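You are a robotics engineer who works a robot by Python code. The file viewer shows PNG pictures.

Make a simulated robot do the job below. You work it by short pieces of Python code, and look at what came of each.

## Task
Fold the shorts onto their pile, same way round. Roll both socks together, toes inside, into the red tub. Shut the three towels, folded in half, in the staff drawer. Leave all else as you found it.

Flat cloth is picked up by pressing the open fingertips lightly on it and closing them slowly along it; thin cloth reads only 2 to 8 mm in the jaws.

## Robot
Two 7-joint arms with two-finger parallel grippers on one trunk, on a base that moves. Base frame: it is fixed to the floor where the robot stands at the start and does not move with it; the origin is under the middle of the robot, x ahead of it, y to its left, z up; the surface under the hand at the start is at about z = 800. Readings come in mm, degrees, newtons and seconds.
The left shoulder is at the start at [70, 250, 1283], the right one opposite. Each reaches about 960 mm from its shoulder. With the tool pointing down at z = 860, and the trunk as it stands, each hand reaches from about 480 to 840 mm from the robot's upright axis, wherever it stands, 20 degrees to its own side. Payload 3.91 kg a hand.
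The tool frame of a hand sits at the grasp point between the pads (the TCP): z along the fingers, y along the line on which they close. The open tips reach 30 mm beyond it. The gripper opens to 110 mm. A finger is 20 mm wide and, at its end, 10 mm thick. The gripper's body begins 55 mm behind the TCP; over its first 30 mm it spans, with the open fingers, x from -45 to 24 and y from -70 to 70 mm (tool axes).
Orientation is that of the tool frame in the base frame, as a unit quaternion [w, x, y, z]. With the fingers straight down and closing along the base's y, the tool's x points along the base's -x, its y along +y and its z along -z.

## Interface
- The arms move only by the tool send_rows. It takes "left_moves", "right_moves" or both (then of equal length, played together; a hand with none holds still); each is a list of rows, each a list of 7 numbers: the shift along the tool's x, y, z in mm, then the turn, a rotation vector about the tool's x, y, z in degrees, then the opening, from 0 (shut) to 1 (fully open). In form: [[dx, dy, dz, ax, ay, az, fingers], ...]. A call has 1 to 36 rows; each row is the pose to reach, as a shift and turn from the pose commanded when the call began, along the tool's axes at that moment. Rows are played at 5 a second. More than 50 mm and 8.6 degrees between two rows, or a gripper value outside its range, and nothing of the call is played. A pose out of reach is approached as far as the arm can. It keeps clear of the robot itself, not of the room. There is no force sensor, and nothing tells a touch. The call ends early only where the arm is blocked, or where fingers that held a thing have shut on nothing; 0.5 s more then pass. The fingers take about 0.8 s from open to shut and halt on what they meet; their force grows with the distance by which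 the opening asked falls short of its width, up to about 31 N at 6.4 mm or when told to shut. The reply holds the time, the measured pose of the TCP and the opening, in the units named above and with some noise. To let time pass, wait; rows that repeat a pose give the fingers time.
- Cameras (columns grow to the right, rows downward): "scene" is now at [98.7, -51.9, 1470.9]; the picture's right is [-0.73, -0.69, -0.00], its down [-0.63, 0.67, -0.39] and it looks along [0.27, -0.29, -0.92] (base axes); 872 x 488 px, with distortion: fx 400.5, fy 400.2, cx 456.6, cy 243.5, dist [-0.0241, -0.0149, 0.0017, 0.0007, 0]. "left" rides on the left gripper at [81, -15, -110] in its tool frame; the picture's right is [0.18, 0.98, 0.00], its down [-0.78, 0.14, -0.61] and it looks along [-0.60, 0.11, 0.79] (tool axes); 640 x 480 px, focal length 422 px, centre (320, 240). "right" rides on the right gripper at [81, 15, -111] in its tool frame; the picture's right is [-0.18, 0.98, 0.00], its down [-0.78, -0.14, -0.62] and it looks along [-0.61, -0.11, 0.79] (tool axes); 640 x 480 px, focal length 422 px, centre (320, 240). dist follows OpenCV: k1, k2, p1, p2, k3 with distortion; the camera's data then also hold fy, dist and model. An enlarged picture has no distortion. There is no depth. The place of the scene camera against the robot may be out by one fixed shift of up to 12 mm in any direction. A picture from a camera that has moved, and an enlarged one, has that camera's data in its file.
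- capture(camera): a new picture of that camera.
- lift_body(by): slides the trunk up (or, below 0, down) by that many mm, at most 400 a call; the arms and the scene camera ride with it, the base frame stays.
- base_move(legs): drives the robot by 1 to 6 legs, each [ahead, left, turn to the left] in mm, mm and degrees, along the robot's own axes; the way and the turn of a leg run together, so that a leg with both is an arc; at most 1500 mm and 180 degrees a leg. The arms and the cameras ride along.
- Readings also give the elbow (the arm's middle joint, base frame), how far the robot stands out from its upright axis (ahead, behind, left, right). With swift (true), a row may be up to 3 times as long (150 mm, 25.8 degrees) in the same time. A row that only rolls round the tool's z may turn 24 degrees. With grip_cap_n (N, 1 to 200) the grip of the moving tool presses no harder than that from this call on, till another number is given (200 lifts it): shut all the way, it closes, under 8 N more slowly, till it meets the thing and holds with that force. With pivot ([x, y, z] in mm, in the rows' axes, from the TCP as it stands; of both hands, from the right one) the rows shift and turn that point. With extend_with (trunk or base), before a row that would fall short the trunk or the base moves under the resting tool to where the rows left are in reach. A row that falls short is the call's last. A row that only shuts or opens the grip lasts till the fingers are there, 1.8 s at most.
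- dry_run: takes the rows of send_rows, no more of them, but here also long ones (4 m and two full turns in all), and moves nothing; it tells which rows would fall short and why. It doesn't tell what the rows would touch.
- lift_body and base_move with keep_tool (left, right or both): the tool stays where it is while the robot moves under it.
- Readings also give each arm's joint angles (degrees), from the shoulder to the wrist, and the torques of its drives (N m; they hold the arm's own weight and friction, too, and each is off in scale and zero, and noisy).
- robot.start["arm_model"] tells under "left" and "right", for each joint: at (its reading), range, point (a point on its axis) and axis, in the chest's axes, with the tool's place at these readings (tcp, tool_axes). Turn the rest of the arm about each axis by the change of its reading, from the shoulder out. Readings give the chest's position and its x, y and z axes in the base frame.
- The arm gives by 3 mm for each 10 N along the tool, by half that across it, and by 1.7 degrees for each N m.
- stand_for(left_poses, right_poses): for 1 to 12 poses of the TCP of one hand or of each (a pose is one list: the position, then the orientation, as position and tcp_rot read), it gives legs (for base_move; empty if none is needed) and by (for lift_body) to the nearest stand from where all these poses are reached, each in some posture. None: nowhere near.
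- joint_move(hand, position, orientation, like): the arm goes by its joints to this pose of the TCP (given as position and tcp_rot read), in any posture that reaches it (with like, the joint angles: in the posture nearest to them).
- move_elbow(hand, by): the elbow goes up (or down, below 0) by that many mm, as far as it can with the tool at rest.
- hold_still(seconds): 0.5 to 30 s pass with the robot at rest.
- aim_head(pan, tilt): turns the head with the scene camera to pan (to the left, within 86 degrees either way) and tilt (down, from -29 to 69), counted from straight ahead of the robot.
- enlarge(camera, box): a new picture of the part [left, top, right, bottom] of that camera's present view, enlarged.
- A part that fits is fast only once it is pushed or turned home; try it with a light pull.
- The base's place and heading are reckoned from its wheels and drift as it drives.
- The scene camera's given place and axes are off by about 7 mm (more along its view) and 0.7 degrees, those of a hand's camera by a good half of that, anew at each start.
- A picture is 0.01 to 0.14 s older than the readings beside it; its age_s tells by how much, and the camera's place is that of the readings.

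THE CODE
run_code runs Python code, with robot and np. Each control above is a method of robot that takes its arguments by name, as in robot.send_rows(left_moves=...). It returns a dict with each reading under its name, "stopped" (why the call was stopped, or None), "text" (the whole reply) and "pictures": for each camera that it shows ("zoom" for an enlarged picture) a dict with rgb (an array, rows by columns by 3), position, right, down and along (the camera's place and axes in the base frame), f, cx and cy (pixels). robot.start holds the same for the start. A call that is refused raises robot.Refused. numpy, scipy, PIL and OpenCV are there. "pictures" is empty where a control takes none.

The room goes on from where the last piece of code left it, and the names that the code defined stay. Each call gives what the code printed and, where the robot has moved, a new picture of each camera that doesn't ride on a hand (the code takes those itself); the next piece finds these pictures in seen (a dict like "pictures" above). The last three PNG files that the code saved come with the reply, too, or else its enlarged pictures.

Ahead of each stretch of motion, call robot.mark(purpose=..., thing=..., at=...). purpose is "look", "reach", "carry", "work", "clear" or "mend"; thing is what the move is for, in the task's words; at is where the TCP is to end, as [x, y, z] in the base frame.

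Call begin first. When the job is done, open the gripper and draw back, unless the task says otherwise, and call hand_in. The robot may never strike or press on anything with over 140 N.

Request:
begin()

```text
The code runs in /workdir/runs/start0.
clock: 0.0
left_position: [425.0, -32.5, 834.0]
left_tcp_rot: [0.003, -0.004, 1.0, 0.003]
left_finger_gap: 110.2
left_joint angles: [7.7, -10.0, -35.5, 101.4, -4.3, -113.2, 35.3]
left_joint torques: [13.78, -10.16, -0.82, 11.84, 0.02, -0.03, -0.04]
left_elbow: [139.0, 169.0, 896.1]
right_position: [323.5, -498.9, 918.3]
right_tcp_rot: [-0.003, -0.001, 1.0, -0.001]
right_finger_gap: 110.2
right_joint angles: [-7.9, 104.4, -35.1, 124.9, 75.8, -47.1, 36.9]
right_joint torques: [7.38, 19.31, 6.25, 0.8, 0.06, -0.05, 0.03]
right_elbow: [98.0, -640.0, 1368.0]
trunk travel left (down, up): [-718.0, 222.0]
robot x, y, heading: [1.4, 1.8, -0.2]
stands out: [480.0, 290.0, 320.0, 720.0]
chest position: [2.7, -2.7, 1282.3]
chest axes: [[1.0, 0.0, -0.002], [0.0, 1.0, 0.0022], [0.002, -0.0022, 1.0]]
head pan, tilt: [-46.7, 66.6]
at 0 s; pictures: scene
```

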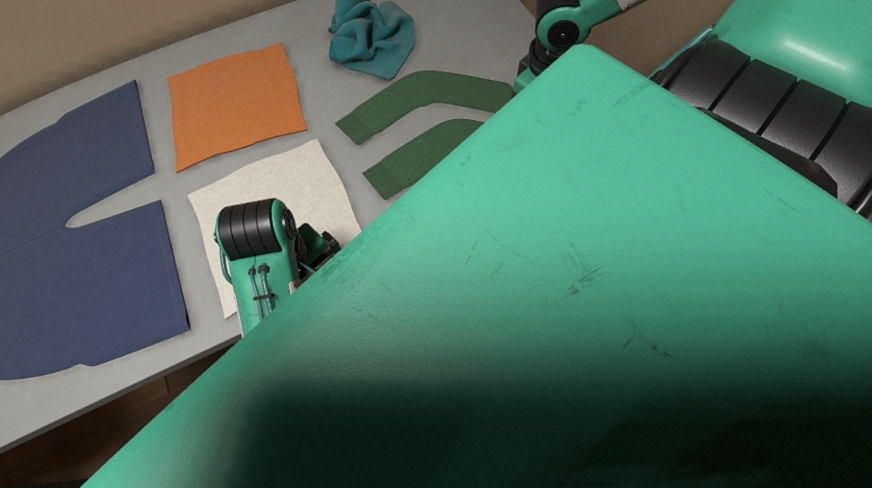

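```python
import json
from PIL import Image
s=robot.start
print(s.keys())
for k,v in s.items():
    if k not in('pictures','text'): print(k,v)
for k,v in s['pictures'].items():
    print(k,{a:b for a,b in v.items() if a!='rgb'})
for c in ('left','right'):
    r=robot.capture(camera=c)
    p=r['pictures'][c]
    Image.fromarray(p['rgb']).save(f'{c}.png')
    print({a:b for a,b in p.items() if a!='rgb'})
```

```text
dict_keys(['stopped', 'text', 'clock', 'left_position', 'left_tcp_rot', 'left_finger_gap', 'left_joint angles', 'left_joint torques', 'left_elbow', 'right_position', 'right_tcp_rot', 'right_finger_gap', 'right_joint angles', 'right_joint torques', 'right_elbow', 'trunk travel left (down, up)', 'robot x, y, heading', 'stands out', 'chest position', 'chest axes', 'head pan, tilt', 'pictures', 'arm_model'])
stopped None
clock 0.0
left_position [425.0, -32.5, 834.0]
left_tcp_rot [0.003, -0.004, 1.0, 0.003]
left_finger_gap 110.2
left_joint angles [7.7, -10.0, -35.5, 101.4, -4.3, -113.2, 35.3]
left_joint torques [13.78, -10.16, -0.82, 11.84, 0.02, -0.03, -0.04]
left_elbow [139.0, 169.0, 896.1]
right_position [323.5, -498.9, 918.3]
right_tcp_rot [-0.003, -0.001, 1.0, -0.001]
right_finger_gap 110.2
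right_joint angles [-7.9, 104.4, -35.1, 124.9, 75.8, -47.1, 36.9]
right_joint torques [7.38, 19.31, 6.25, 0.8, 0.06, -0.05, 0.03]
right_elbow [98.0, -640.0, 1368.0]
trunk travel left (down, up) [-718.0, 222.0]
robot x, y, heading [1.4, 1.8, -0.2]
stands out [480.0, 290.0, 320.0, 720.0]
chest position [2.7, -2.7, 1282.3]
chest axes [[1.0, 0.0, -0.002], [0.0, 1.0, 0.0022], [0.002, -0.0022, 1.0]]
head pan, tilt [-46.7, 66.6]
arm_model {'left': {'at': [7.68, -9.97, -35.52, 101.44, -4.26, -113.24, 35.28], 'range': [[-66.0, 170.0], [-23.0, 147.0], [-147.0, 147.0], [2.0, 144.0], [-164.0, 164.0], [-115.0, 115.0], [-172.0, 172.0]], 'point': [[67.4, 177.2, 0.1], [67.4, 252.8, -0.1], [83.5, 231.8, -117.1], [136.7, 171.3, -386.0], [231.3, 103.4, -356.9], [420.2, -28.9, -256.1], [420.6, -28.8, -311.1]], 'axis': [[0.0, -1.0, 0.0022], [0.9908, 0.0003, 0.1356], [-0.1336, 0.1753, 0.9754], [-0.5947, -0.8015, 0.0626], [-0.7505, 0.5256, -0.4005], [-0.5716, -0.8205, -0.0055], [-0.0085, -0.0008, 1.0]], 'slides': [False, False, False, False, False, False, False], 'tcp': [421.8, -28.7, -446.1], 'tool_axes': [[-0.9999, -0.0073, -0.0085], [-0.0073, 1.0, 0.0008], [0.0085, 0.0008, -1.0]]}, 'right': {'at': [-7.95, 104.35, -35.08, 124.89, 75.77, -47.08, 36.86], 'range': [[-66.0, 170.0], [-23.0, 147.0], [-147.0, 147.0], [2.0, 144.0], [-164.0, 164.0], [-115.0, 115.0], [-172.0, 172.0]], 'point': [[67.4, -171.6, 0.8], [67.4, -247.2, 1.0], [71.5, -363.3, 30.7], [95.6, -637.3, 86.9], [173.7, -603.3, 2.2], [320.5, -493.6, -170.3], [320.3, -494.0, -225.3]], 'axis': [[0.0, -1.0, 0.0022], [-0.9907, 0.0003, 0.1363], [0.0338, -0.9682, 0.2478], [0.6775, 0.2044, 0.7066], [0.5834, 0.4357, -0.6854], [0.6008, -0.7994, 0.0032], [-0.003, -0.0062, -1.0]], 'slides': [False, False, False, False, False, False, False], 'tcp':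 [319.9, -494.8, -360.3], 'tool_axes': [[-1.0, -0.0012, 0.003], [-0.0012, 1.0, -0.0062], [-0.003, -0.0062, -1.0]]}}
scene {'position': array([  98.7,  -51.9, 1470.9]), 'right': array([-7.279e-01, -6.857e-01, -1.000e-04]), 'down': array([-0.6299,  0.6688, -0.3949]), 'along': array([ 0.2708, -0.2874, -0.9187]), 'f': 400.5, 'cx': 456.6, 'cy': 243.5, 'fy': 400.2, 'dist': array([-0.0241, -0.0149,  0.0017,  0.0007,  0.    ]), 'model': 'radial', 'age_s': 0.04}
right {'position': array([ 244.7, -484. , 1029.3]), 'right': array([ 0.1777,  0.9841, -0.0042]), 'down': array([ 0.7809, -0.1384,  0.6092]), 'along': array([ 0.5989, -0.1116, -0.7931]), 'f': 421.5, 'cx': 320.0, 'cy': 240.0, 'age_s': 0.03}
left {'position': array([343.1, -48.9, 944.6]), 'right': array([-0.1845,  0.9829,  0.0037]), 'down': array([0.7728, 0.1428, 0.6184]), 'along': array([ 0.6072,  0.1169, -0.7859]), 'f': 421.5, 'cx': 320.0, 'cy': 240.0, 'age_s': 0.032}
{'position': array([343.1, -48.9, 944.6]), 'right': array([-0.1845,  0.9829,  0.0037]), 'down': array([0.7728, 0.1428, 0.6184]), 'along': array([ 0.6072,  0.1169, -0.7859]), 'f': 421.5, 'cx': 320.0, 'cy': 240.0, 'age_s': 0.032}
{'position': array([ 244.7, -484. , 1029.3]), 'right': array([ 0.1777,  0.9841, -0.0042]), 'down': array([ 0.7809, -0.1384,  0.6092]), 'along': array([ 0.5989, -0.1116, -0.7931]), 'f': 421.5, 'cx': 320.0, 'cy': 240.0, 'age_s': 0.03}
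at 0 s; pictures: left.png, right.png
```

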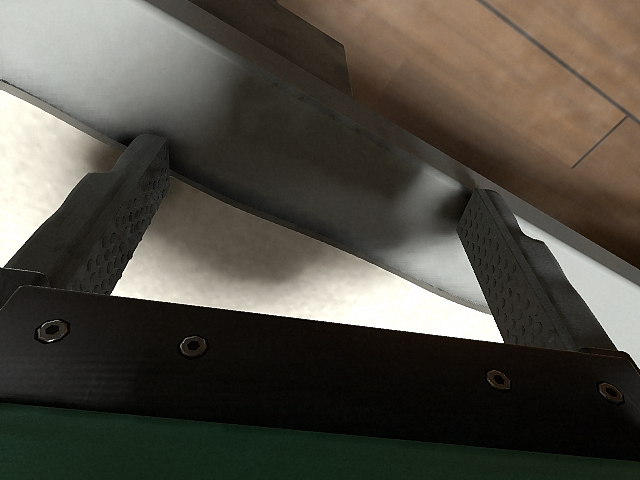

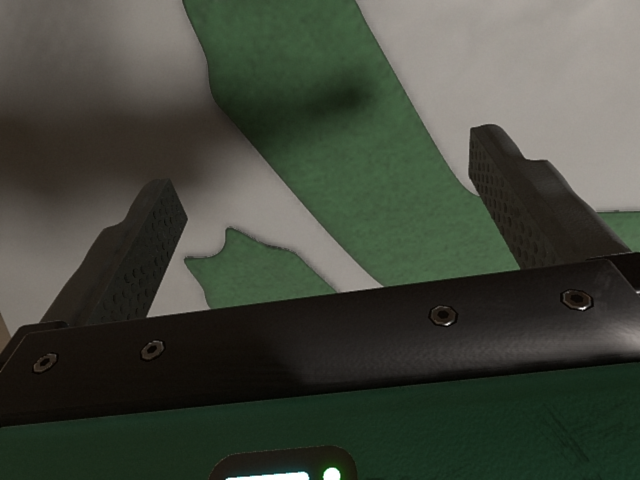

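```python
robot.mark(purpose="look", thing="table with the laundry", at=[425,-32,834])
r=robot.aim_head(pan=0, tilt=48)
print(r['text'])
```

```text
clock: 1.5
left_position: [425.2, -32.6, 834.4]
left_tcp_rot: [0.002, -0.004, 1.0, 0.003]
left_finger_gap: 110.2
left_joint angles: [7.7, -10.0, -35.5, 101.4, -4.2, -113.3, 35.3]
left_joint torques: [14.51, -10.72, -0.93, 12.19, 0.05, 0.04, -0.05]
left_elbow: [138.9, 168.8, 897.1]
right_position: [323.8, -499.2, 918.2]
right_tcp_rot: [-0.004, -0.001, 1.0, 0.0]
right_finger_gap: 110.2
right_joint angles: [-8.0, 104.3, -35.0, 124.8, 76.0, -47.1, 36.7]
right_joint torques: [7.3, 19.73, 6.18, 1.15, 0.06, -0.06, 0.01]
right_elbow: [97.9, -640.0, 1367.1]
trunk travel left (down, up): [-718.0, 222.0]
robot x, y, heading: [1.4, 1.8, -0.2]
stands out: [480.0, 290.0, 320.0, 720.0]
chest position: [2.7, -2.7, 1282.3]
chest axes: [[1.0, 0.0, -0.002], [0.0, 1.0, 0.0022], [0.002, -0.0022, 1.0]]
head pan, tilt: [-0.1, 48.0]
at 2 s; pictures: scene
```

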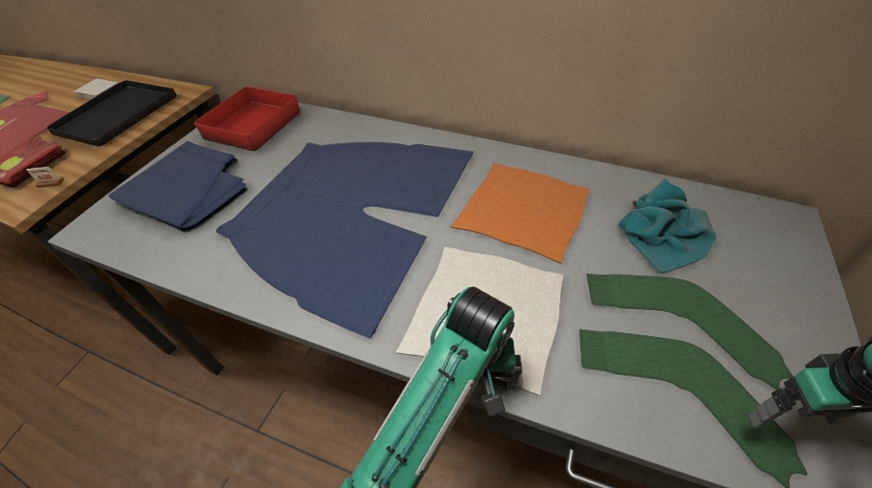

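```python
import cv2, pickle, os
from scipy.spatial.transform import Rotation as Rot
np.set_printoptions(precision=1, suppress=True)
P={}
def keep(name,p):
    P[name]=p; Image.fromarray(p['rgb']).save(name+'.png'); return p
def ray(p,u,v):
    if 'dist' in p and p['dist'] is not None:
        K=np.array([[p['f'],0,p['cx']],[0,p.get('fy',p['f']),p['cy']],[0,0,1.]])
        x,y=cv2.undistortPoints(np.array([[[u,v]]],float),K,np.array(p['dist'],float))[0,0]
    else:
        x,y=(u-p['cx'])/p['f'],(v-p['cy'])/p.get('fy',p['f'])
    return np.array(p['along'])+x*np.array(p['right'])+y*np.array(p['down'])
def at(p,u,v,z=800):
    d=ray(p,u,v); o=np.array(p['position'],float)
    return o+d*(z-o[2])/d[2]
def proj(p,X):
    X=np.atleast_2d(np.array(X,float))-np.array(p['position'])
    x=X@np.array(p['right']);y=X@np.array(p['down']);z=X@np.array(p['along'])
    x=x/z;y=y/z
    if 'dist' in p and p['dist'] is not None:
        k1,k2,p1,p2,k3=p['dist']; r2=x*x+y*y
        rad=1+k1*r2+k2*r2**2+k3*r2**3
        x,y=x*rad+2*p1*x*y+p2*(r2+2*x*x), y*rad+p1*(r2+2*y*y)+2*p2*x*y
    return np.stack([p['cx']+p['f']*x,p['cy']+p.get('fy',p['f'])*y],-1)
P['s0']=robot.start['pictures']['scene']
P['s1']=seen['scene']
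print({a:b for a,b in P['s1'].items() if a!='rgb'})
def zoom(box,name,cam='scene'):
    r=robot.enlarge(camera=cam,box=box); return keep(name,r['pictures']['zoom'])
z=zoom([90,70,330,250],'z_pile'); print({a:b for a,b in z.items() if a!='rgb'}, z['rgb'].shape)
z=zoom([200,120,500,350],'z_shorts')
z=zoom([440,330,720,488],'z_drawer')
```

```text
{'position': array([ 145.4,   -3.5, 1496.9]), 'right': array([-0., -1., -0.]), 'down': array([-0.7,  0. , -0.7]), 'along': array([ 0.7,  0. , -0.7]), 'f': 400.5, 'cx': 456.6, 'cy': 243.5, 'fy': 400.2, 'dist': array([-0., -0.,  0.,  0.,  0.]), 'model': 'radial', 'age_s': 0.048}
{'position': array([ 145.4,   -3.5, 1496.9]), 'right': array([-0., -1., -0.]), 'down': array([-0.7,  0. , -0.7]), 'along': array([ 0.7,  0. , -0.7]), 'f': 1026.8, 'cx': 1093.7, 'cy': 470.5, 'age_s': 0.048} (487, 872, 3)
at 2 s; pictures: z_pile.png, z_shorts.png, z_drawer.png
```

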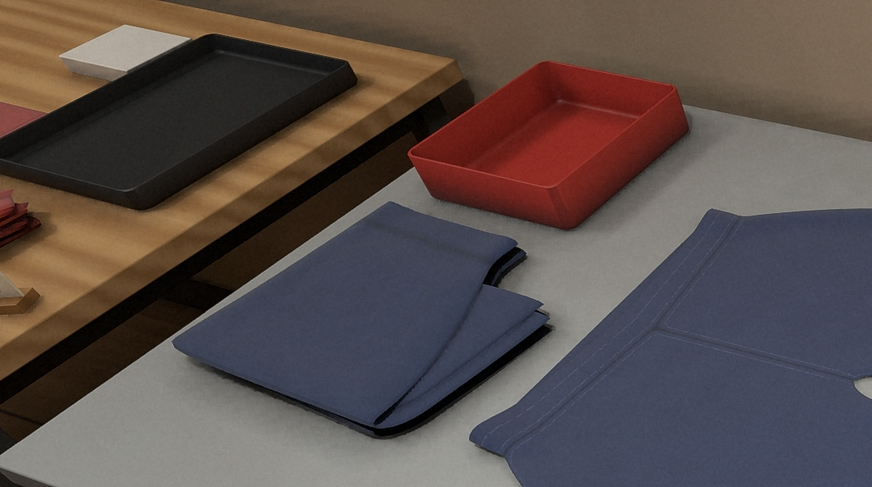

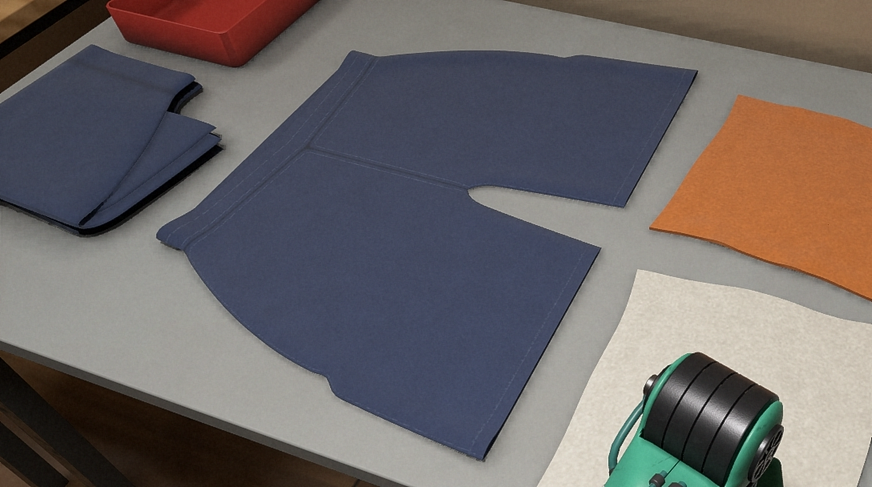

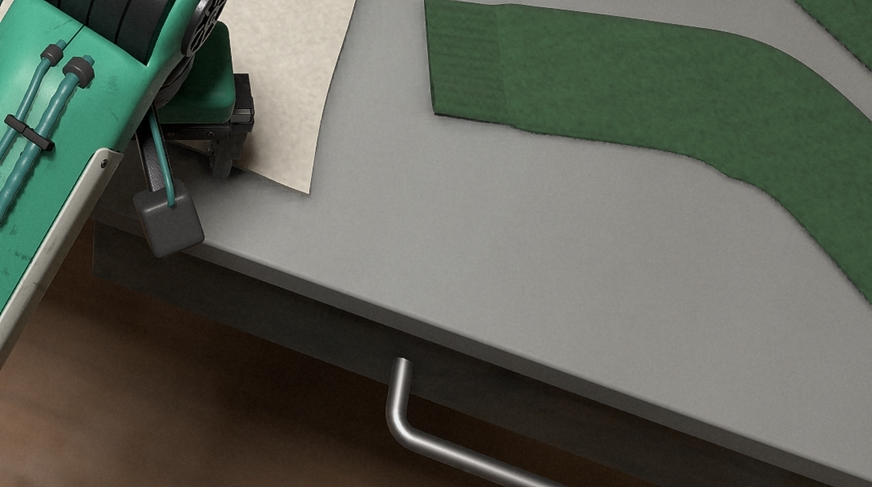

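```python
np.set_printoptions(precision=1, suppress=True)
p=P['s1']
for n,uv in dict(tableFL=(49,241),tableBR=(818,207),tableFront=(440,390),tableFront2=(720,488),tableBL=(222,95),
   sh_wfar=(308,143),sh_wnear=(216,231),sh_hem1=(473,151),sh_hem2=(439,216),sh_hem3=(426,236),sh_hem4=(371,337),crotch=(363,209),
   or1=(494,164),or2=(589,188),or3=(561,262),or4=(451,226),wh1=(445,247),wh2=(563,274),wh3=(541,394),wh4=(396,352)).items():
    print(n,at(p,*uv))
robot.mark(purpose="look", thing="staff drawer", at=[425,-32,834])
r=robot.aim_head(pan=-65, tilt=30)
keep('s2',robot.capture(camera='scene')['pictures']['scene'])
r=robot.aim_head(pan=70, tilt=30)
P['s3']=robot.capture(camera='scene')['pictures']['scene']
```

```text
tableFL [ 784.5 1010.1  800. ]
tableBR [ 897.7 -953.4  800. ]
tableFront [423.2  26.9 800. ]
tableFront2 [ 264.6 -406.7  800. ]
tableBL [1495.2  843.6  800. ]
sh_wfar [1183.8  449.5  800. ]
sh_wnear [813.9 584.3 800. ]
sh_hem1 [1137.2  -51.9  800. ]
sh_hem2 [862.2  40.8 800. ]
sh_hem3 [794.2  69.8 800. ]
sh_hem4 [527.4 163.3 800. ]
crotch [888.7 234.7 800. ]
or1 [1074.  -109.9  800. ]
or2 [ 968.6 -357.5  800. ]
or3 [ 713.5 -237.2  800. ]
or4 [827.2  10.6 800. ]
wh1 [759.2  24.  800. ]
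wh2 [ 679.6 -235.6  800. ]
wh3 [ 415.5 -150.1  800. ]
wh4 [495.9 111.7 800. ]
at 6 s; pictures: scene, s2.png
```

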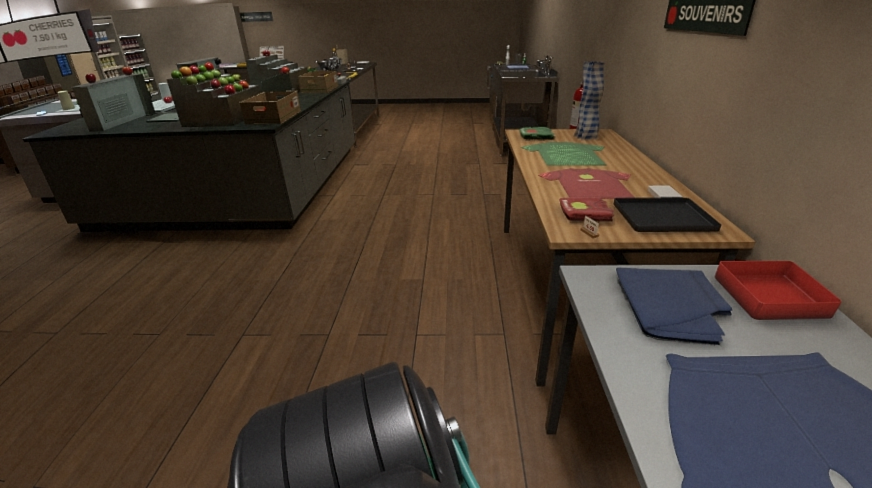

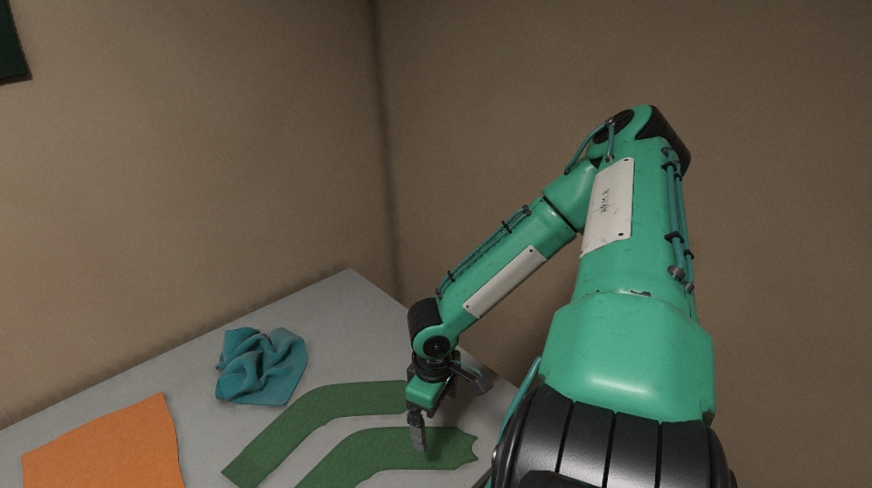

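```python
z=zoom([600,255,760,350],'z_pile2')
z=zoom([670,285,750,345],'z_pile3')
z=zoom([700,250,860,340],'z_tub')
```

```text
at 6 s; pictures: z_pile2.png, z_pile3.png, z_tub.png
```

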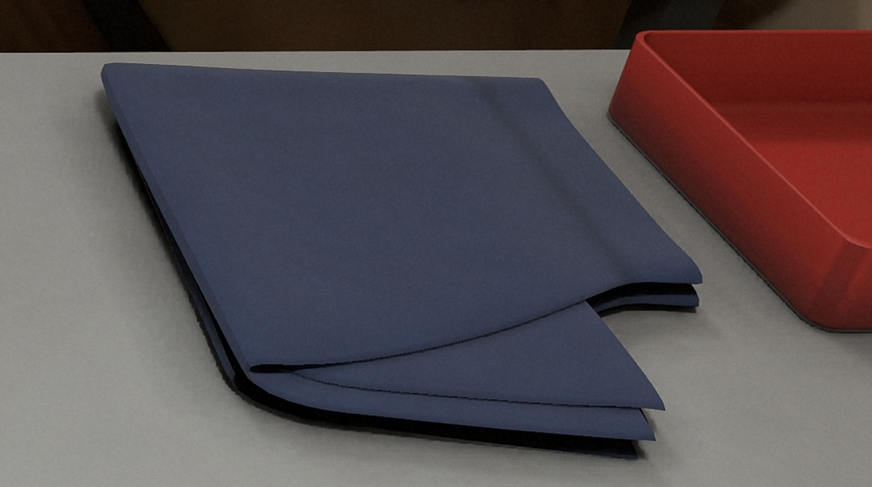

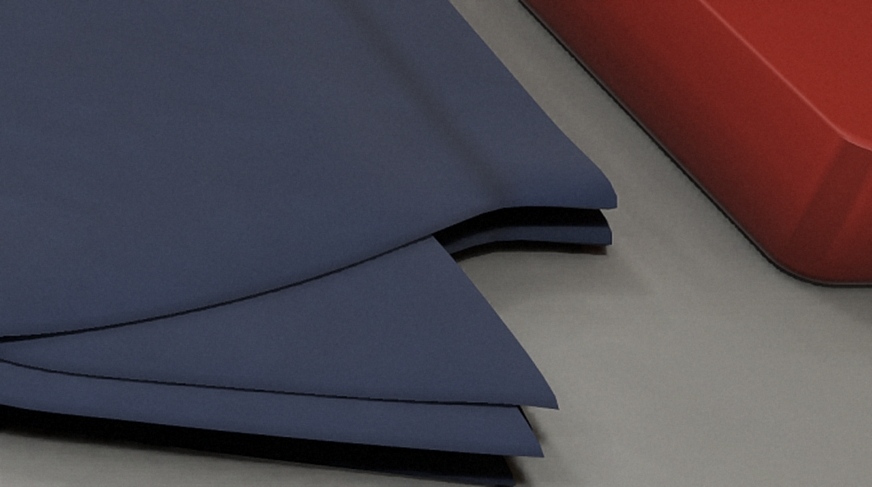

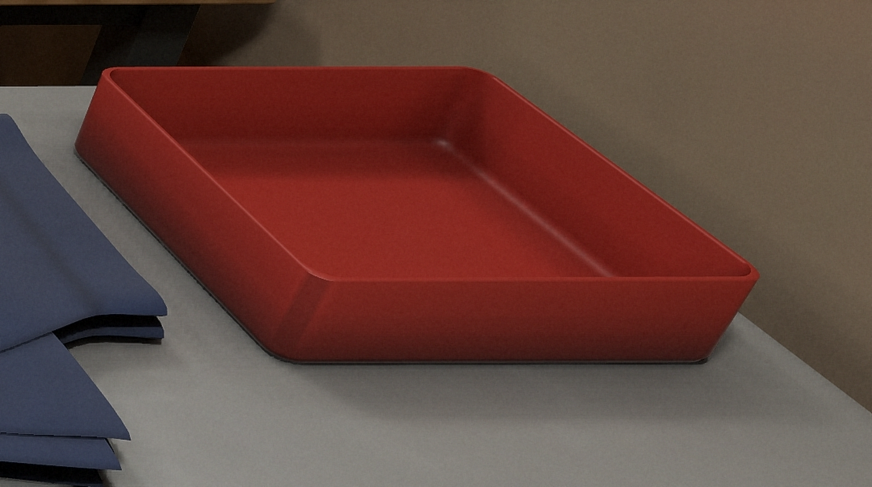

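```python
TH=np.radians(-20.15)
def T2B(X,Y,z=None):
    c,s=np.cos(TH),np.sin(TH)
    v=[c*X-s*Y,s*X+c*Y]
    return np.array(v+([z] if z is not None else []))
def B2T(p):
    c,s=np.cos(TH),np.sin(TH)
    return np.array([c*p[0]+s*p[1],-s*p[0]+c*p[1]]+list(p[2:]))
def ortho(p,X0,X1,Y0,Y1,z=800,res=1.0,name=None,grid=100,gain=1.0):
    Xs=np.arange(X1,X0,-res);Ys=np.arange(Y1,Y0,-res)
    YY,XX=np.meshgrid(Ys,Xs)
    c,s=np.cos(TH),np.sin(TH)
    pts=np.stack([c*XX-s*YY,s*XX+c*YY,np.full_like(XX,z)],-1).reshape(-1,3)
    uv=proj(p,pts).astype(np.float32)
    dz=(pts-p['position'])@np.array(p['along']); uv[dz<1]=-1
    uv=uv.reshape(XX.shape+(2,))
    im=cv2.remap(p['rgb'],uv[...,0],uv[...,1],cv2.INTER_CUBIC)
    im=np.clip(im*float(gain),0,255).astype(np.uint8)
    if grid:
        ov=im.copy()
        for X in np.arange(np.ceil(X0/grid)*grid,X1,grid):
            r=int(round((X1-X)/res)); cv2.line(ov,(0,r),(im.shape[1],r),(255,255,0),1)
        for Y in np.arange(np.ceil(Y0/grid)*grid,Y1,grid):
            r=int(round((Y1-Y)/res)); cv2.line(ov,(r,0),(r,im.shape[0]),(255,255,0),1)
        im=cv2.addWeighted(im,.75,ov,.25,0)
        for X in np.arange(np.ceil(X0/grid)*grid,X1,grid):
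            r=int(round((X1-X)/res)); cv2.putText(im,str(int(X)),(2,r-2),0,.4,(255,255,0),1)
        for Y in np.arange(np.ceil(Y0/grid)*grid,Y1,grid):
            r=int(round((Y1-Y)/res)); cv2.putText(im,str(int(Y)),(r+2,12),0,.4,(255,255,0),1)
    if name: Image.fromarray(im).save(name+'.png')
    return im
ortho(P['s1'],250,1250,-700,1300,res=1.5,name='o1')
ortho(P['z_pile2'],400,900,800,1300,z=820,res=.6,name='o2',grid=50,gain=1.6)
ortho(P['z_pile'],400,900,800,1300,z=820,res=.6,name='o3',grid=50,gain=1.6)
```

```text
at 6 s; pictures: o1.png, o2.png, o3.png
```

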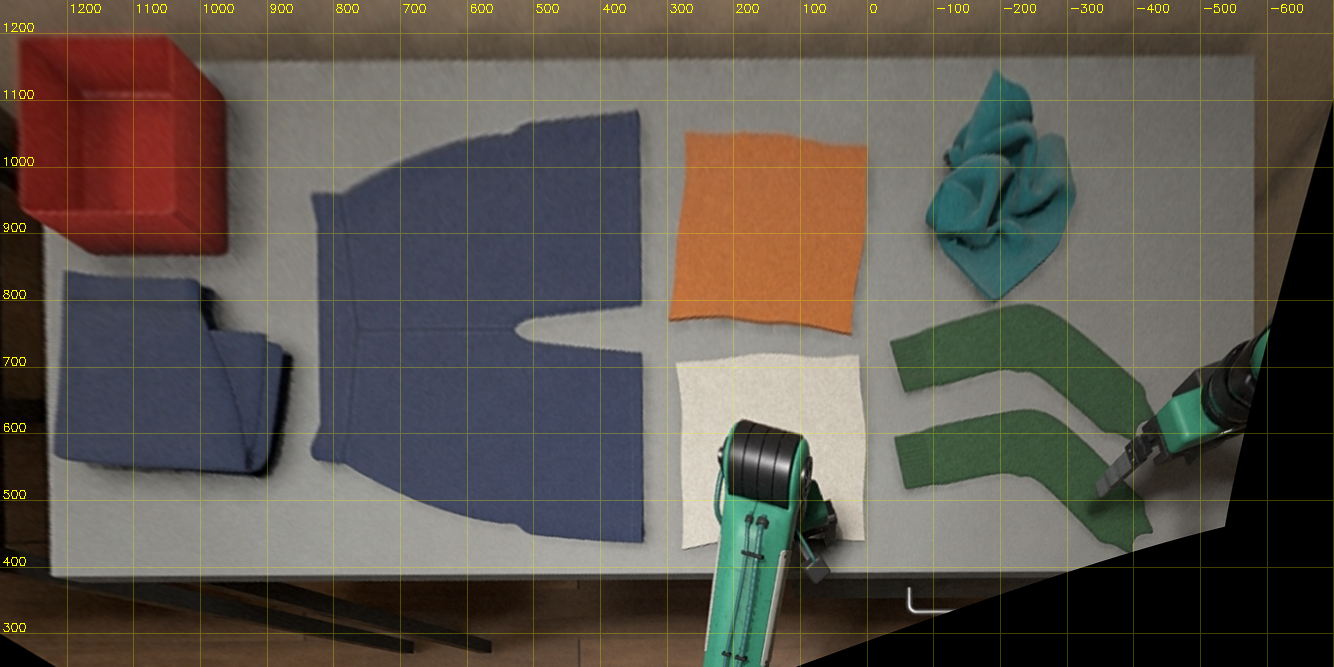

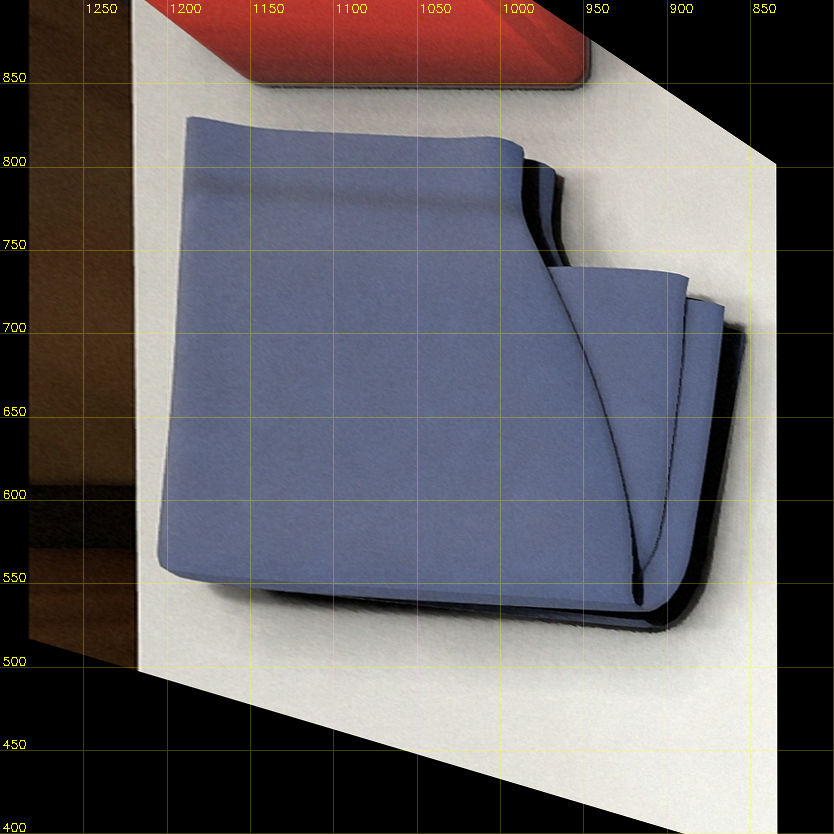

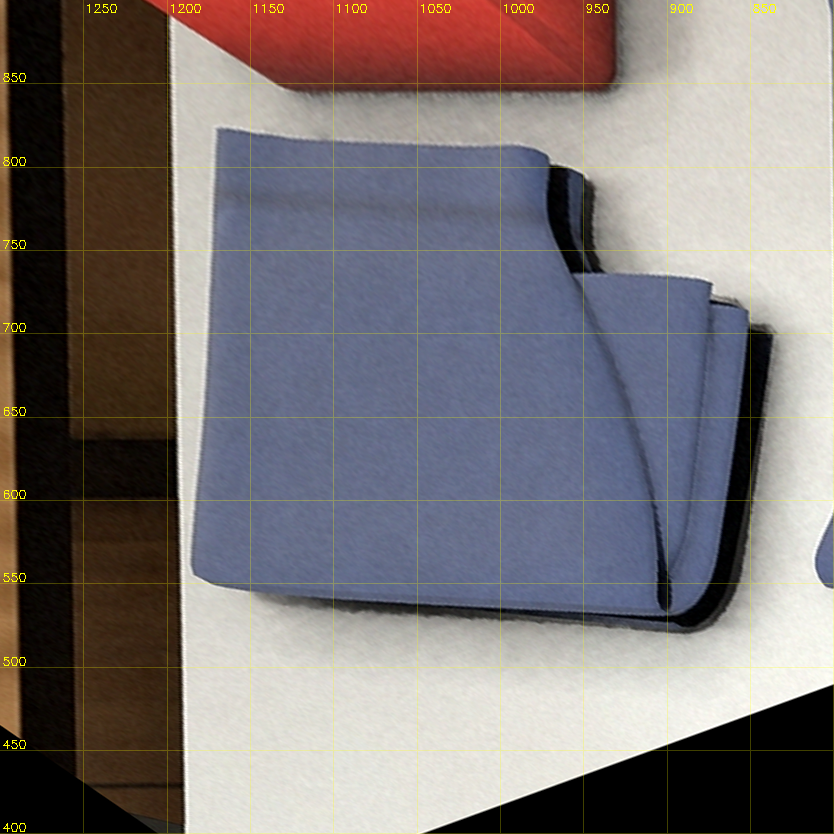

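```python
from scipy.optimize import least_squares
AM=robot.start['arm_model']
def fk(h,q,full=False):
    m=AM[h]; R=np.eye(3); t=np.zeros(3); pts=[]
    for i in range(7):
        a=np.array(m['axis'][i]);a=a/np.linalg.norm(a); p=np.array(m['point'][i])
        pts.append(R@p+t)
        Ri=Rot.from_rotvec(a*np.radians(q[i]-m['at'][i])).as_matrix()
        t=t+R@(p-Ri@p); R=R@Ri
    pos=R@np.array(m['tcp'])+t; Rt=R@np.array(m['tool_axes']).T
    return (pos,Rt,pts) if full else (pos,Rt)
def q2R(q): return Rot.from_quat([q[1],q[2],q[3],q[0]]).as_matrix()
def R2q(R):
    x,y,z,w=Rot.from_matrix(R).as_quat(); return [float(w),float(x),float(y),float(z)]
def Rz(d): return Rot.from_euler('z',d,degrees=True).as_matrix()
def Ry(d): return Rot.from_euler('y',d,degrees=True).as_matrix()
def Rx(d): return Rot.from_euler('x',d,degrees=True).as_matrix()
RD=np.diag([-1.,1,-1])
def ik(h,pos,R,q0,w=0.02):
    rg=np.array(AM[h]['range'])
    def f(q):
        p,Rt=fk(h,q)
        return np.r_[p-pos,Rot.from_matrix(Rt@R.T).as_rotvec()*200,w*(q-q0)]
    s=least_squares(f,np.clip(q0,rg[:,0]+2.1,rg[:,1]-2.1),bounds=(rg[:,0]+2,rg[:,1]-2))
    return s.x,np.linalg.norm(s.fun[:6])
for h in('left','right'):
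    print(h,fk(h,np.zeros(7),True))
    sg=1 if h=='left' else -1
    for x,y,z,tilt in[(280,230,-450,0),(350,230,-450,0),(500,230,-450,0),(750,230,-450,0),(800,230,-350,0),(880,230,-350,30),(930,230,-300,40)]:
        q,e=ik(h,np.array([x,sg*y,z]),Ry(-tilt)@RD,np.array([20,40,-20,90,30,-60,0.]))
        print((x,y,z,tilt),q,round(e,1),fk(h,q,True)[2][3])
```

```text
left (array([  69.3,  250.7, -960.1]), array([[-1., -0.,  0.],
       [-0.,  1., -0.],
       [-0., -0., -1.]]), [array([ 67.4, 177.2,   0.1]), array([ 67.4, 252.8,  -0.1]), array([  67.7,  252.6, -120.1]), array([  88.2,  251.9, -400. ]), array([  68.4,  251.7, -518.4]), array([  68.9,  251.1, -770.1]), array([  68.9,  251. , -825.1])])
(280, 230, -450, 0) [ -14.2   33.2  -25.4  134.4   22.6 -104.4   41.3] 0.0 [   2.1  463.6 -334.3]
(350, 230, -450, 0) [  -3.2   31.2  -26.2  126.3   27.2 -106.4   39.5] 0.0 [  66.5  452.  -347.5]
(500, 230, -450, 0) [  16.6   25.2  -27.8  104.2   30.8 -106.1   32.3] 0.0 [ 189.8  413.6 -345.8]
(750, 230, -450, 0) [ 50.9   8.4 -28.6  43.2  26.8 -89.1  12.5] 0.0 [ 387.2  301.4 -236.3]
(800, 230, -350, 0) [ 63.7   5.7 -27.7  32.7  27.  -92.8   9.6] 0.0 [ 433.2  282.7 -160.3]
(880, 230, -350, 30) [ 59.3   6.8 -27.3  37.8  20.6 -63.6  12. ] 0.0 [ 419.4  290.4 -187.4]
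(930, 230, -300, 40) [ 66.1   4.5 -27.   28.1  19.4 -51.8  10.6] 0.0 [ 440.1  274.7 -145. ]
right (array([  69.2, -249.3, -959.1]), array([[-1., -0.,  0.],
       [-0.,  1., -0.],
       [-0., -0., -1.]]), [array([  67.4, -171.6,    0.8]), array([  67.4, -247.2,    1. ]), array([  67.7, -247.5, -118.9]), array([  88.2, -248.1, -398.9]), array([  68.3, -248.4, -517.4]), array([  68.8, -248.9, -769. ]), array([  68.9, -249.1, -824. ])])
(280, 230, -450, 0) [ -14.6   33.8  -24.9  134.3   23.4 -103.6   41.2] 0.0 [   0.7 -463.6 -329.3]
(350, 230, -450, 0) [  -3.5   31.9  -25.8  126.2   27.9 -105.7   39.4] 0.0 [  65.  -451.8 -343.2]
(500, 230, -450, 0) [  16.5   25.6  -27.6  104.1   31.4 -105.6   32. ] 0.0 [ 188.4 -412.6 -343. ]
(750, 230, -450, 0) [ 50.9   8.7 -28.4  43.1  27.1 -88.9  12.1] 0.0 [ 386.7 -298.9 -235.1]
(800, 230, -350, 0) [ 63.6   6.  -27.5  32.6  27.2 -92.7   9.2] 0.0 [ 432.8 -280.2 -159.4]
(880, 230, -350, 30) [ 59.3   7.1 -27.1  37.7  21.  -63.4  11.6] 0.0 [ 418.9 -287.9 -186.4]
(930, 230, -300, 40) [ 66.    4.8 -26.7  28.1  19.9 -51.6  10.1] 0.0 [ 439.8 -272.  -144.2]
at 6 s; pictures: none, as the robot has not moved
```

```python
from scipy.spatial.transform import Slerp
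from scipy.interpolate import PchipInterpolator
S=dict(r); CMD={}
def upd(r,sync=True):
    for k,v in r.items():
        if k not in('pictures',): S[k]=v
    if sync:
        for h in('left','right'):
            g=CMD[h][2] if h in CMD else S[h+'_finger_gap']/110.2
            CMD[h]=(np.array(S[h+'_position'],float),q2R(S[h+'_tcp_rot']),min(1,g))
    return r
upd(r)
def ori(yaw=0,tilt=0,roll=0): # yaw in the table frame; tilt>0: fingers lean toward where the camera looks
    return Rz(np.degrees(TH)+yaw)@Ry(-tilt)@Rx(roll)@RD
def TP(X,Y,z): return T2B(X,Y,z)
def show(extra=False):
    for h in('left','right'):
        p=B2T(S[h+'_position']); Rm=Rz(-np.degrees(TH))@q2R(S[h+'_tcp_rot'])@RD
        e=Rot.from_matrix(Rm).as_euler('ZYX',degrees=True)
        print(h,'T',p,'yaw,tilt,roll',np.array([e[0],-e[1],e[2]]),'gap',S[h+'_finger_gap'],'q',S[h+'_joint angles'],'elb',B2T(S[h+'_elbow']), 'tau',S[h+'_joint torques'] if extra else '')
    x,y,hd=S['robot x, y, heading']; print('base T',B2T([x,y]),'hd',round(hd-np.degrees(TH),1),'chest z',S['chest position'][2],'out',S['stands out'],'t',S['clock'],'stopped',S['stopped'])
def interp(h,wps,n,ease=True,start=None,ts=None):
    pts=[start or CMD[h]]
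    for w in wps:
        p,R,g=w
        pts.append((pts[-1][0] if p is None else np.array(p,float),pts[-1][1] if R is None else R,pts[-1][2] if g is None else g))
    if ts is None:
        d=[max(np.linalg.norm(b[0]-a[0]),5.8*np.degrees(Rot.from_matrix(a[1].T@b[1]).magnitude()),60*abs(b[2]-a[2]),1e-3) for a,b in zip(pts,pts[1:])]
        t=np.r_[0,np.cumsum(d)]; t/=t[-1]
    else: t=np.r_[0,ts]
    u=np.arange(1,n+1)/n
    if ease: u=0.5*u+0.5*(1-np.cos(np.pi*u))/2
    u=np.clip(u,0,1)
    ps=PchipInterpolator(t,np.array([a[0] for a in pts]))(u)
    Rs=Slerp(t,Rot.from_matrix([a[1] for a in pts]))(u).as_matrix()
    gs=np.interp(u,t,[a[2] for a in pts])
    return [(p,R,float(g)) for p,R,g in zip(ps,Rs,gs)]
def okstep(h,path,v,w,start=None):
    pp=[start or CMD[h]]+path
    return all(np.linalg.norm(b[0]-a[0])<=v and np.degrees(Rot.from_matrix(a[1].T@b[1]).magnitude())<=w for a,b in zip(pp,pp[1:]))
def plan(L=None,R=None,v=45,w=8.2,n=1,ease=True,ts=None):
    while True:
        out={h:interp(h,wp,n,ease,ts=ts) for h,wp in(('left',L),('right',R)) if wp}
        if all(okstep(h,pa,v,w) for h,pa in out.items()): return out
        n+=1
def rows(h,path):
    p0,R0,_=CMD[h]
    return [[float(x) for x in np.r_[R0.T@(p-p0),Rot.from_matrix(R0.T@R).as_rotvec(degrees=True),np.clip(g,0,1)]] for p,R,g in path]
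def play(paths,**kw):
    n=len(next(iter(paths.values())))
    k=int(np.ceil(n/36)); m=int(np.ceil(n/k))
    for i in range(0,n,m):
        r=robot.send_rows(**{h+'_moves':rows(h,pa[i:i+m]) for h,pa in paths.items()},**kw)
        upd(r,sync=False)
        for h,pa in paths.items(): CMD[h]=pa[i:i+m][-1]
        bad=r['stopped'] or any(np.linalg.norm(np.array(S[h+'_position'])-CMD[h][0])>15 for h in paths)
        if bad:
            print('!!',r['text']); upd(r); return r
    return r
def dry(paths,step=1):
    n=len(next(iter(paths.values()))); idx=sorted(set(np.linspace(0,n-1,min(n,36)).round().astype(int)))
    r=robot.dry_run(**{h+'_moves':rows(h,[pa[i] for i in idx]) for h,pa in paths.items()})
    print(n,'rows:',r['text']); return r
def go(L=None,R=None,v=45,w=8.2,n=1,ease=True,ts=None,**kw):
    return play(plan(L,R,v,w,n,ease,ts),**kw)
def cap(c,name=None):
    p=robot.capture(camera=c)['pictures'][c]
    P[name or c]=p
    if name: Image.fromarray(p['rgb']).save(name+'.png')
    return p
show()
pl=plan(L=[([430,-20,900],None,None),([520,230,980],ori(-90),0.5)],R=[([340,-480,960],None,None),([470,-300,980],ori(90),0.5)])
dry(pl)
```

```text
left T [410.4 115.9 834.4] yaw,tilt,roll [20.6  0.2  0.3] gap 110.2 q [7.7, -10.0, -35.5, 101.4, -4.2, -113.3, 35.3] elb [ 72.3 206.3 897.1] tau 
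right T [ 475.9 -357.1  918.2] yaw,tilt,roll [20.3 -0.5  0. ] gap 110.2 q [-8.0, 104.3, -35.0, 124.8, 76.0, -47.1, 36.6] elb [ 312.4 -567.1 1367.1] tau 
base T [0.7 2.2] hd 20.0 chest z 1282.3 out [480.0, 290.0, 320.0, 720.0] t 5.9 stopped None
20 rows: every row is in reach
at 6 s; pictures: scene
```

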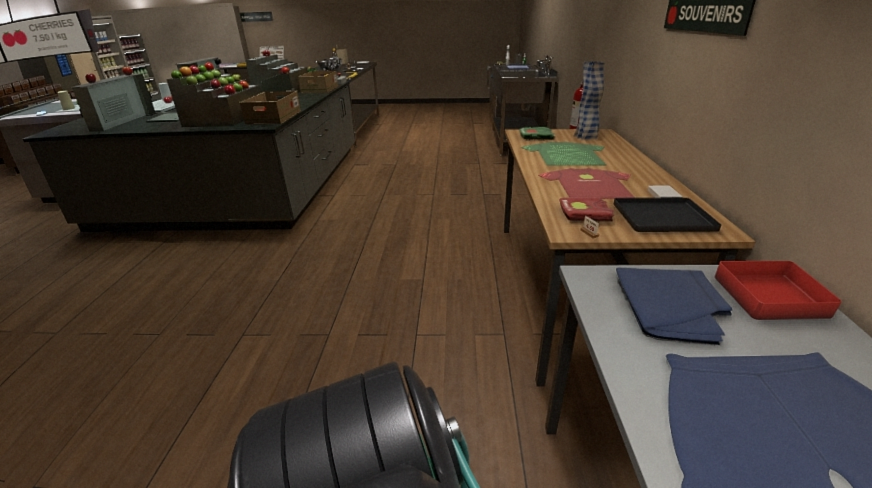

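```python
robot.mark(purpose="reach", thing="shorts", at=[520,230,980])
play(pl); 
upd(robot.aim_head(pan=0,tilt=55),False); show(True)
cap('left','l1');cap('right','r1')
```

```text
left T [407.5 396.3 980.3] yaw,tilt,roll [-90.1   0.2   0.1] gap 54.0 q [75.3, 51.2, -89.0, 113.0, 77.3, -83.8, -47.8] elb [ 118.9  628.4 1215. ] tau [25.85, 2.88, 12.1, 2.81, 0.01, 0.04, -0.06]
right T [ 542.7 -119.3  981.2] yaw,tilt,roll [89.8 -0.2 -0.3] gap 54.7 q [35.6, 54.6, -42.1, 121.6, 64.7, -103.7, -18.5] elb [ 405.9 -456.1 1094.1] tau [14.99, 10.18, 8.01, 3.6, 0.05, -0.05, 0.03]
base T [0.7 2.2] hd 20.0 chest z 1281.9 out [580.0, 290.0, 620.0, 660.0] t 14.9 stopped None
at 15 s; pictures: scene, l1.png, r1.png
```

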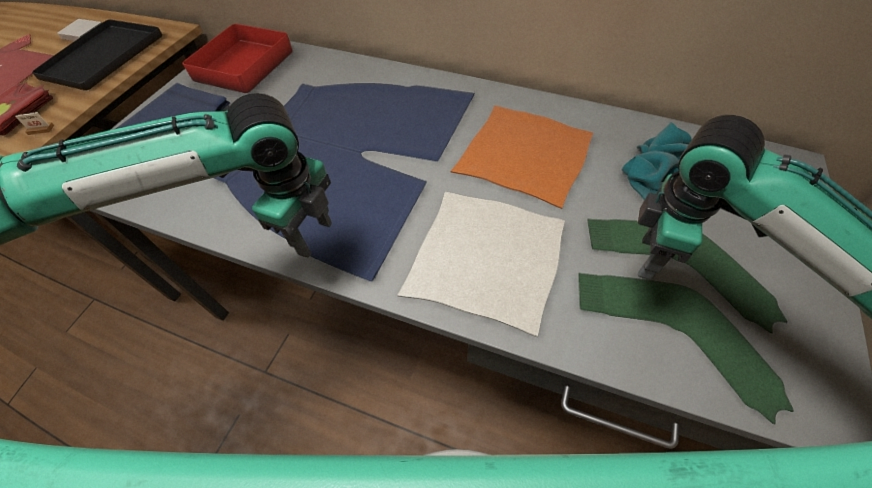

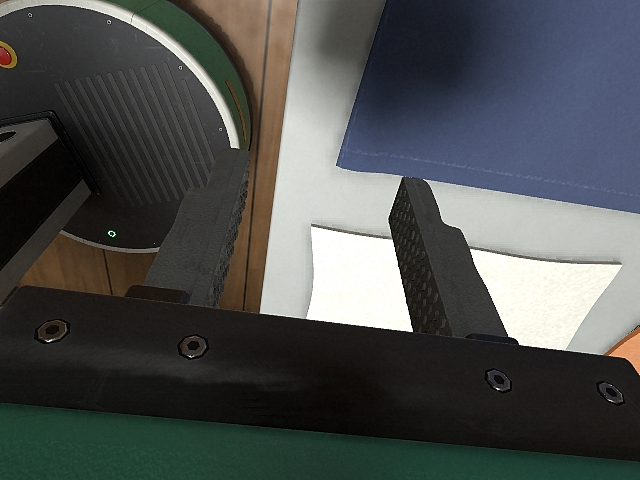

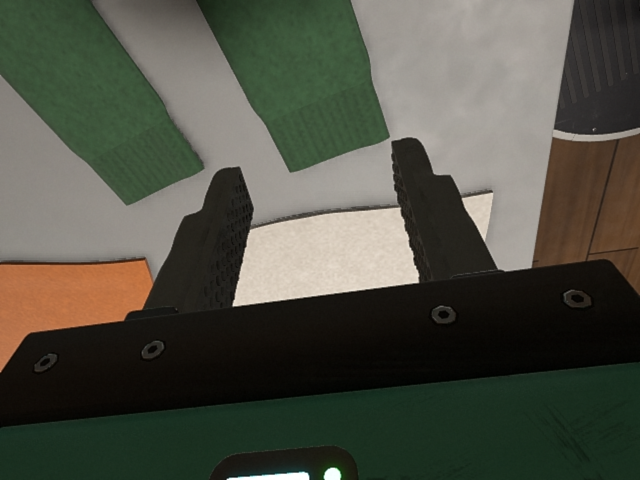

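```python
P['s4']=seen['scene']
def tri(obs):
    A=np.zeros((3,3));b=np.zeros(3)
    L=[]
    for p,u,v in obs:
        d=ray(p,u,v);d/=np.linalg.norm(d);M=np.eye(3)-np.outer(d,d);A+=M;b+=M@p['position'];L.append((M,p['position']))
    x=np.linalg.solve(A,b); return x,[round(float(np.linalg.norm(M@(x-o))),1) for M,o in L]
for z in(200,250,300):
    print(z,[at(P['l1'],*uv,z) for uv in[(52,110),(101,194),(243,140),(150,250),(130,2)]])
for n,o in dict(whNL=[(P['l1'],311,224),(P['s4'],398,295)],whFL=[(P['l1'],622,263),(P['s4'],445,192)],hem=[(P['l1'],337,165),(P['s4'],372,281)],
  whNR=[(P['r1'],494,191),(P['s4'],538,336)],sock=[(P['r1'],389,137),(P['s4'],579,308)],sock2=[(P['r1'],292,172),(P['s4'],579,273)],sock3=[(P['r1'],129,205),(P['s4'],588,219)]).items():
    x,e=tri(o); print(n,B2T(x),e,[B2T(at(*a,803)) for a in o])
zoom([455,335,705,475],'z_dr')
zoom([330,150,470,290],'z_hem')
zoom([690,290,830,440],'z_toe')
```

```text
200 [array([-99.6,  73.7, 200. ]), array([ -99.6, -142.9,  200. ]), array([288.1, -65.1, 200. ]), array([ -55.5, -333.7,  200. ]), array([159.2, 237.6, 200. ])]
250 [array([-64.2,  87.1, 250. ]), array([ -64.2, -117.4,  250. ]), array([301.8, -43.9, 250. ]), array([ -22.5, -297.4,  250. ]), array([180.1, 241.8, 250. ])]
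300 [array([-28.7, 100.5, 300. ]), array([-28.7, -91.8, 300. ]), array([315.5, -22.7, 300. ]), array([  10.5, -261.2,  300. ]), array([201.1, 246. , 300. ])]
whNL [421.7 272.2 808.5] [0.7, 0.7] [array([421.7, 268.6, 803. ]), array([424.8, 273.9, 803. ])]
whFL [695.8 281.7 811.3] [1.6, 1.6] [array([707.1, 275.5, 803. ]), array([700.7, 283.9, 803. ])]
hem [431.2 331.1 811.1] [0.3, 0.3] [array([432.1, 327.1, 803. ]), array([435.1, 334.5, 803. ])]
whNR [430.3   0.1 805.7] [5.8, 5.8] [array([426. ,  -3.2, 803. ]), array([435.9,   4. , 803. ])]
sock [508.7 -59.4 805.8] [7.0, 7.0] [array([504. , -63.8, 803. ]), array([516. , -55.2, 803. ])]
sock2 [584.5 -44.5 804.4] [6.2, 6.2] [array([579.9, -48.6, 803. ]), array([591.7, -41.6, 803. ])]
sock3 [727.3 -37.4 800.6] [7.1, 7.1] [array([717.5, -43. , 803. ]), array([734.3, -35.9, 803. ])]
at 15 s; pictures: z_dr.png, z_hem.png, z_toe.png
```

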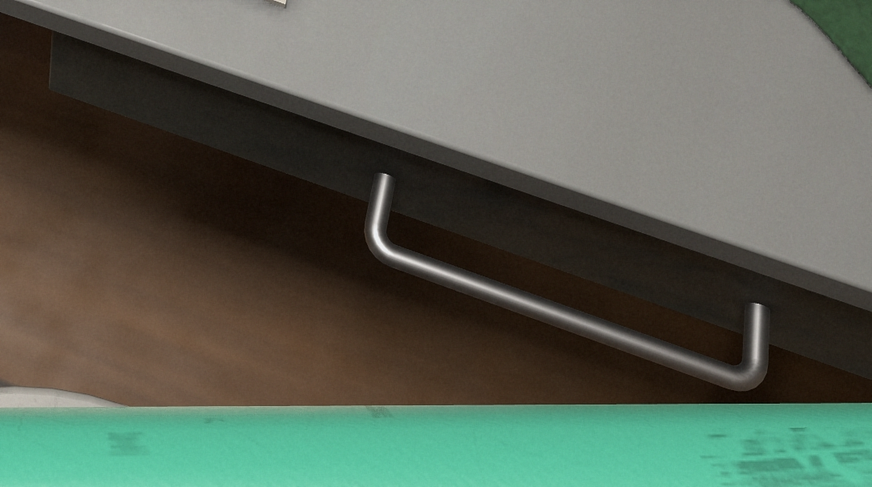

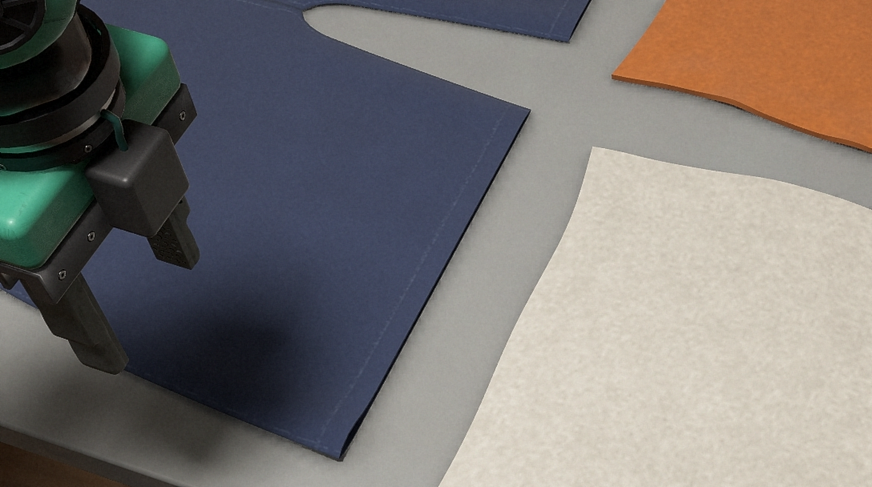

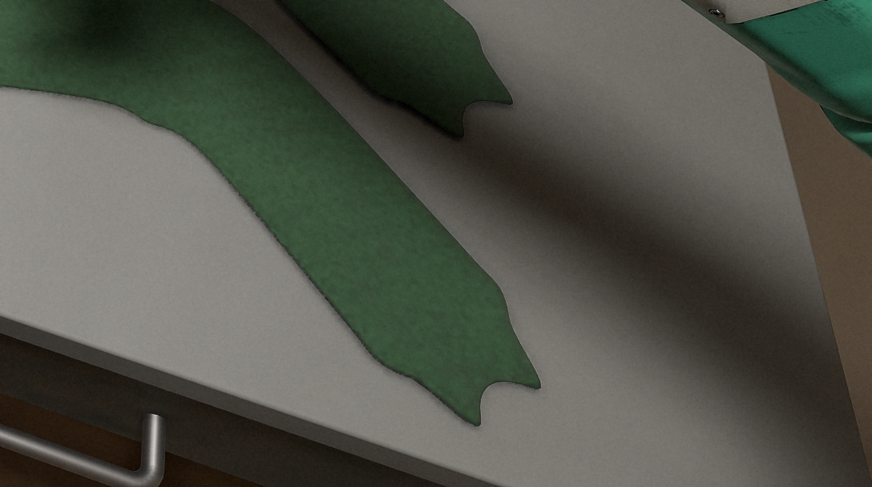

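```python
def leg_to(X,Y,hd):
    x,y,h=S['robot x, y, heading']; d=T2B(X,Y)-np.array([x,y]); h=np.radians(h)
    d=np.array([np.cos(h)*d[0]+np.sin(h)*d[1],-np.sin(h)*d[0]+np.cos(h)*d[1]])
    th=np.radians(hd)+TH-h
    if abs(th)>1e-4:
        V=np.array([[np.sin(th),-(1-np.cos(th))],[1-np.cos(th),np.sin(th)]])/th; d=np.linalg.solve(V,d)
    return [float(d[0]),float(d[1]),float(np.degrees(th))]
def drive(X,Y,hd,**kw):
    lg=leg_to(X,Y,hd); r=robot.base_move(legs=[lg],**kw); upd(r)
    if r['stopped']: print(r['text'])
    return r
robot.mark(purpose="reach", thing="shorts", at=list(TP(700,850,980)))
drive(255,580,8); show()
```

```text
left T [730.9 891.3 980.2] yaw,tilt,roll [-101.     0.2    0.1] gap 54.0 q [75.3, 51.1, -89.0, 113.0, 77.3, -83.8, -47.7] elb [ 492.1 1175.4 1215. ] tau 
right T [765.  360.3 981.3] yaw,tilt,roll [78.7 -0.2 -0.3] gap 54.7 q [35.6, 54.6, -42.1, 121.6, 64.7, -103.7, -18.5] elb [ 565.5   55.1 1093.9] tau 
base T [254.  578.6] hd 9.4 chest z 1281.8 out [580.0, 290.0, 620.0, 660.0] t 19.1 stopped None
at 19 s; pictures: scene
```

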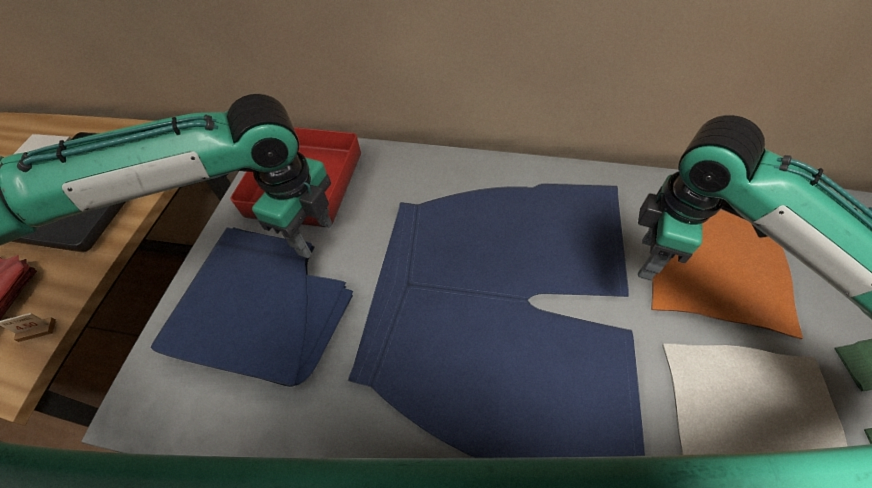

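```python
P['s5']=seen['scene']
ortho(P['s5'],350,1200,250,1300,z=805,res=1,name='o1',grid=50,gain=1.2)
cap('left','l2');cap('right','r2')
p=P['s5']
for n,uv in dict(wfar=(400,203),wfar2=(417,204),wnear=(349,380),hem1=(617,185),hem2=(628,296),hem3=(632,330),crotch=(528,300),wmid=(409,284)).items(): print(n,B2T(at(p,*uv,806)))
```

```text
wfar [946.7 818.2 806. ]
wfar2 [949.8 780.1 806. ]
wnear [554.6 811.1 806. ]
hem1 [1079.1  336.3  806. ]
hem2 [789.2 335.8 806. ]
hem3 [720.  334.3 806. ]
crotch [751.1 523.6 806. ]
wmid [749.5 752.4 806. ]
at 19 s; pictures: o1.png, l2.png, r2.png
```

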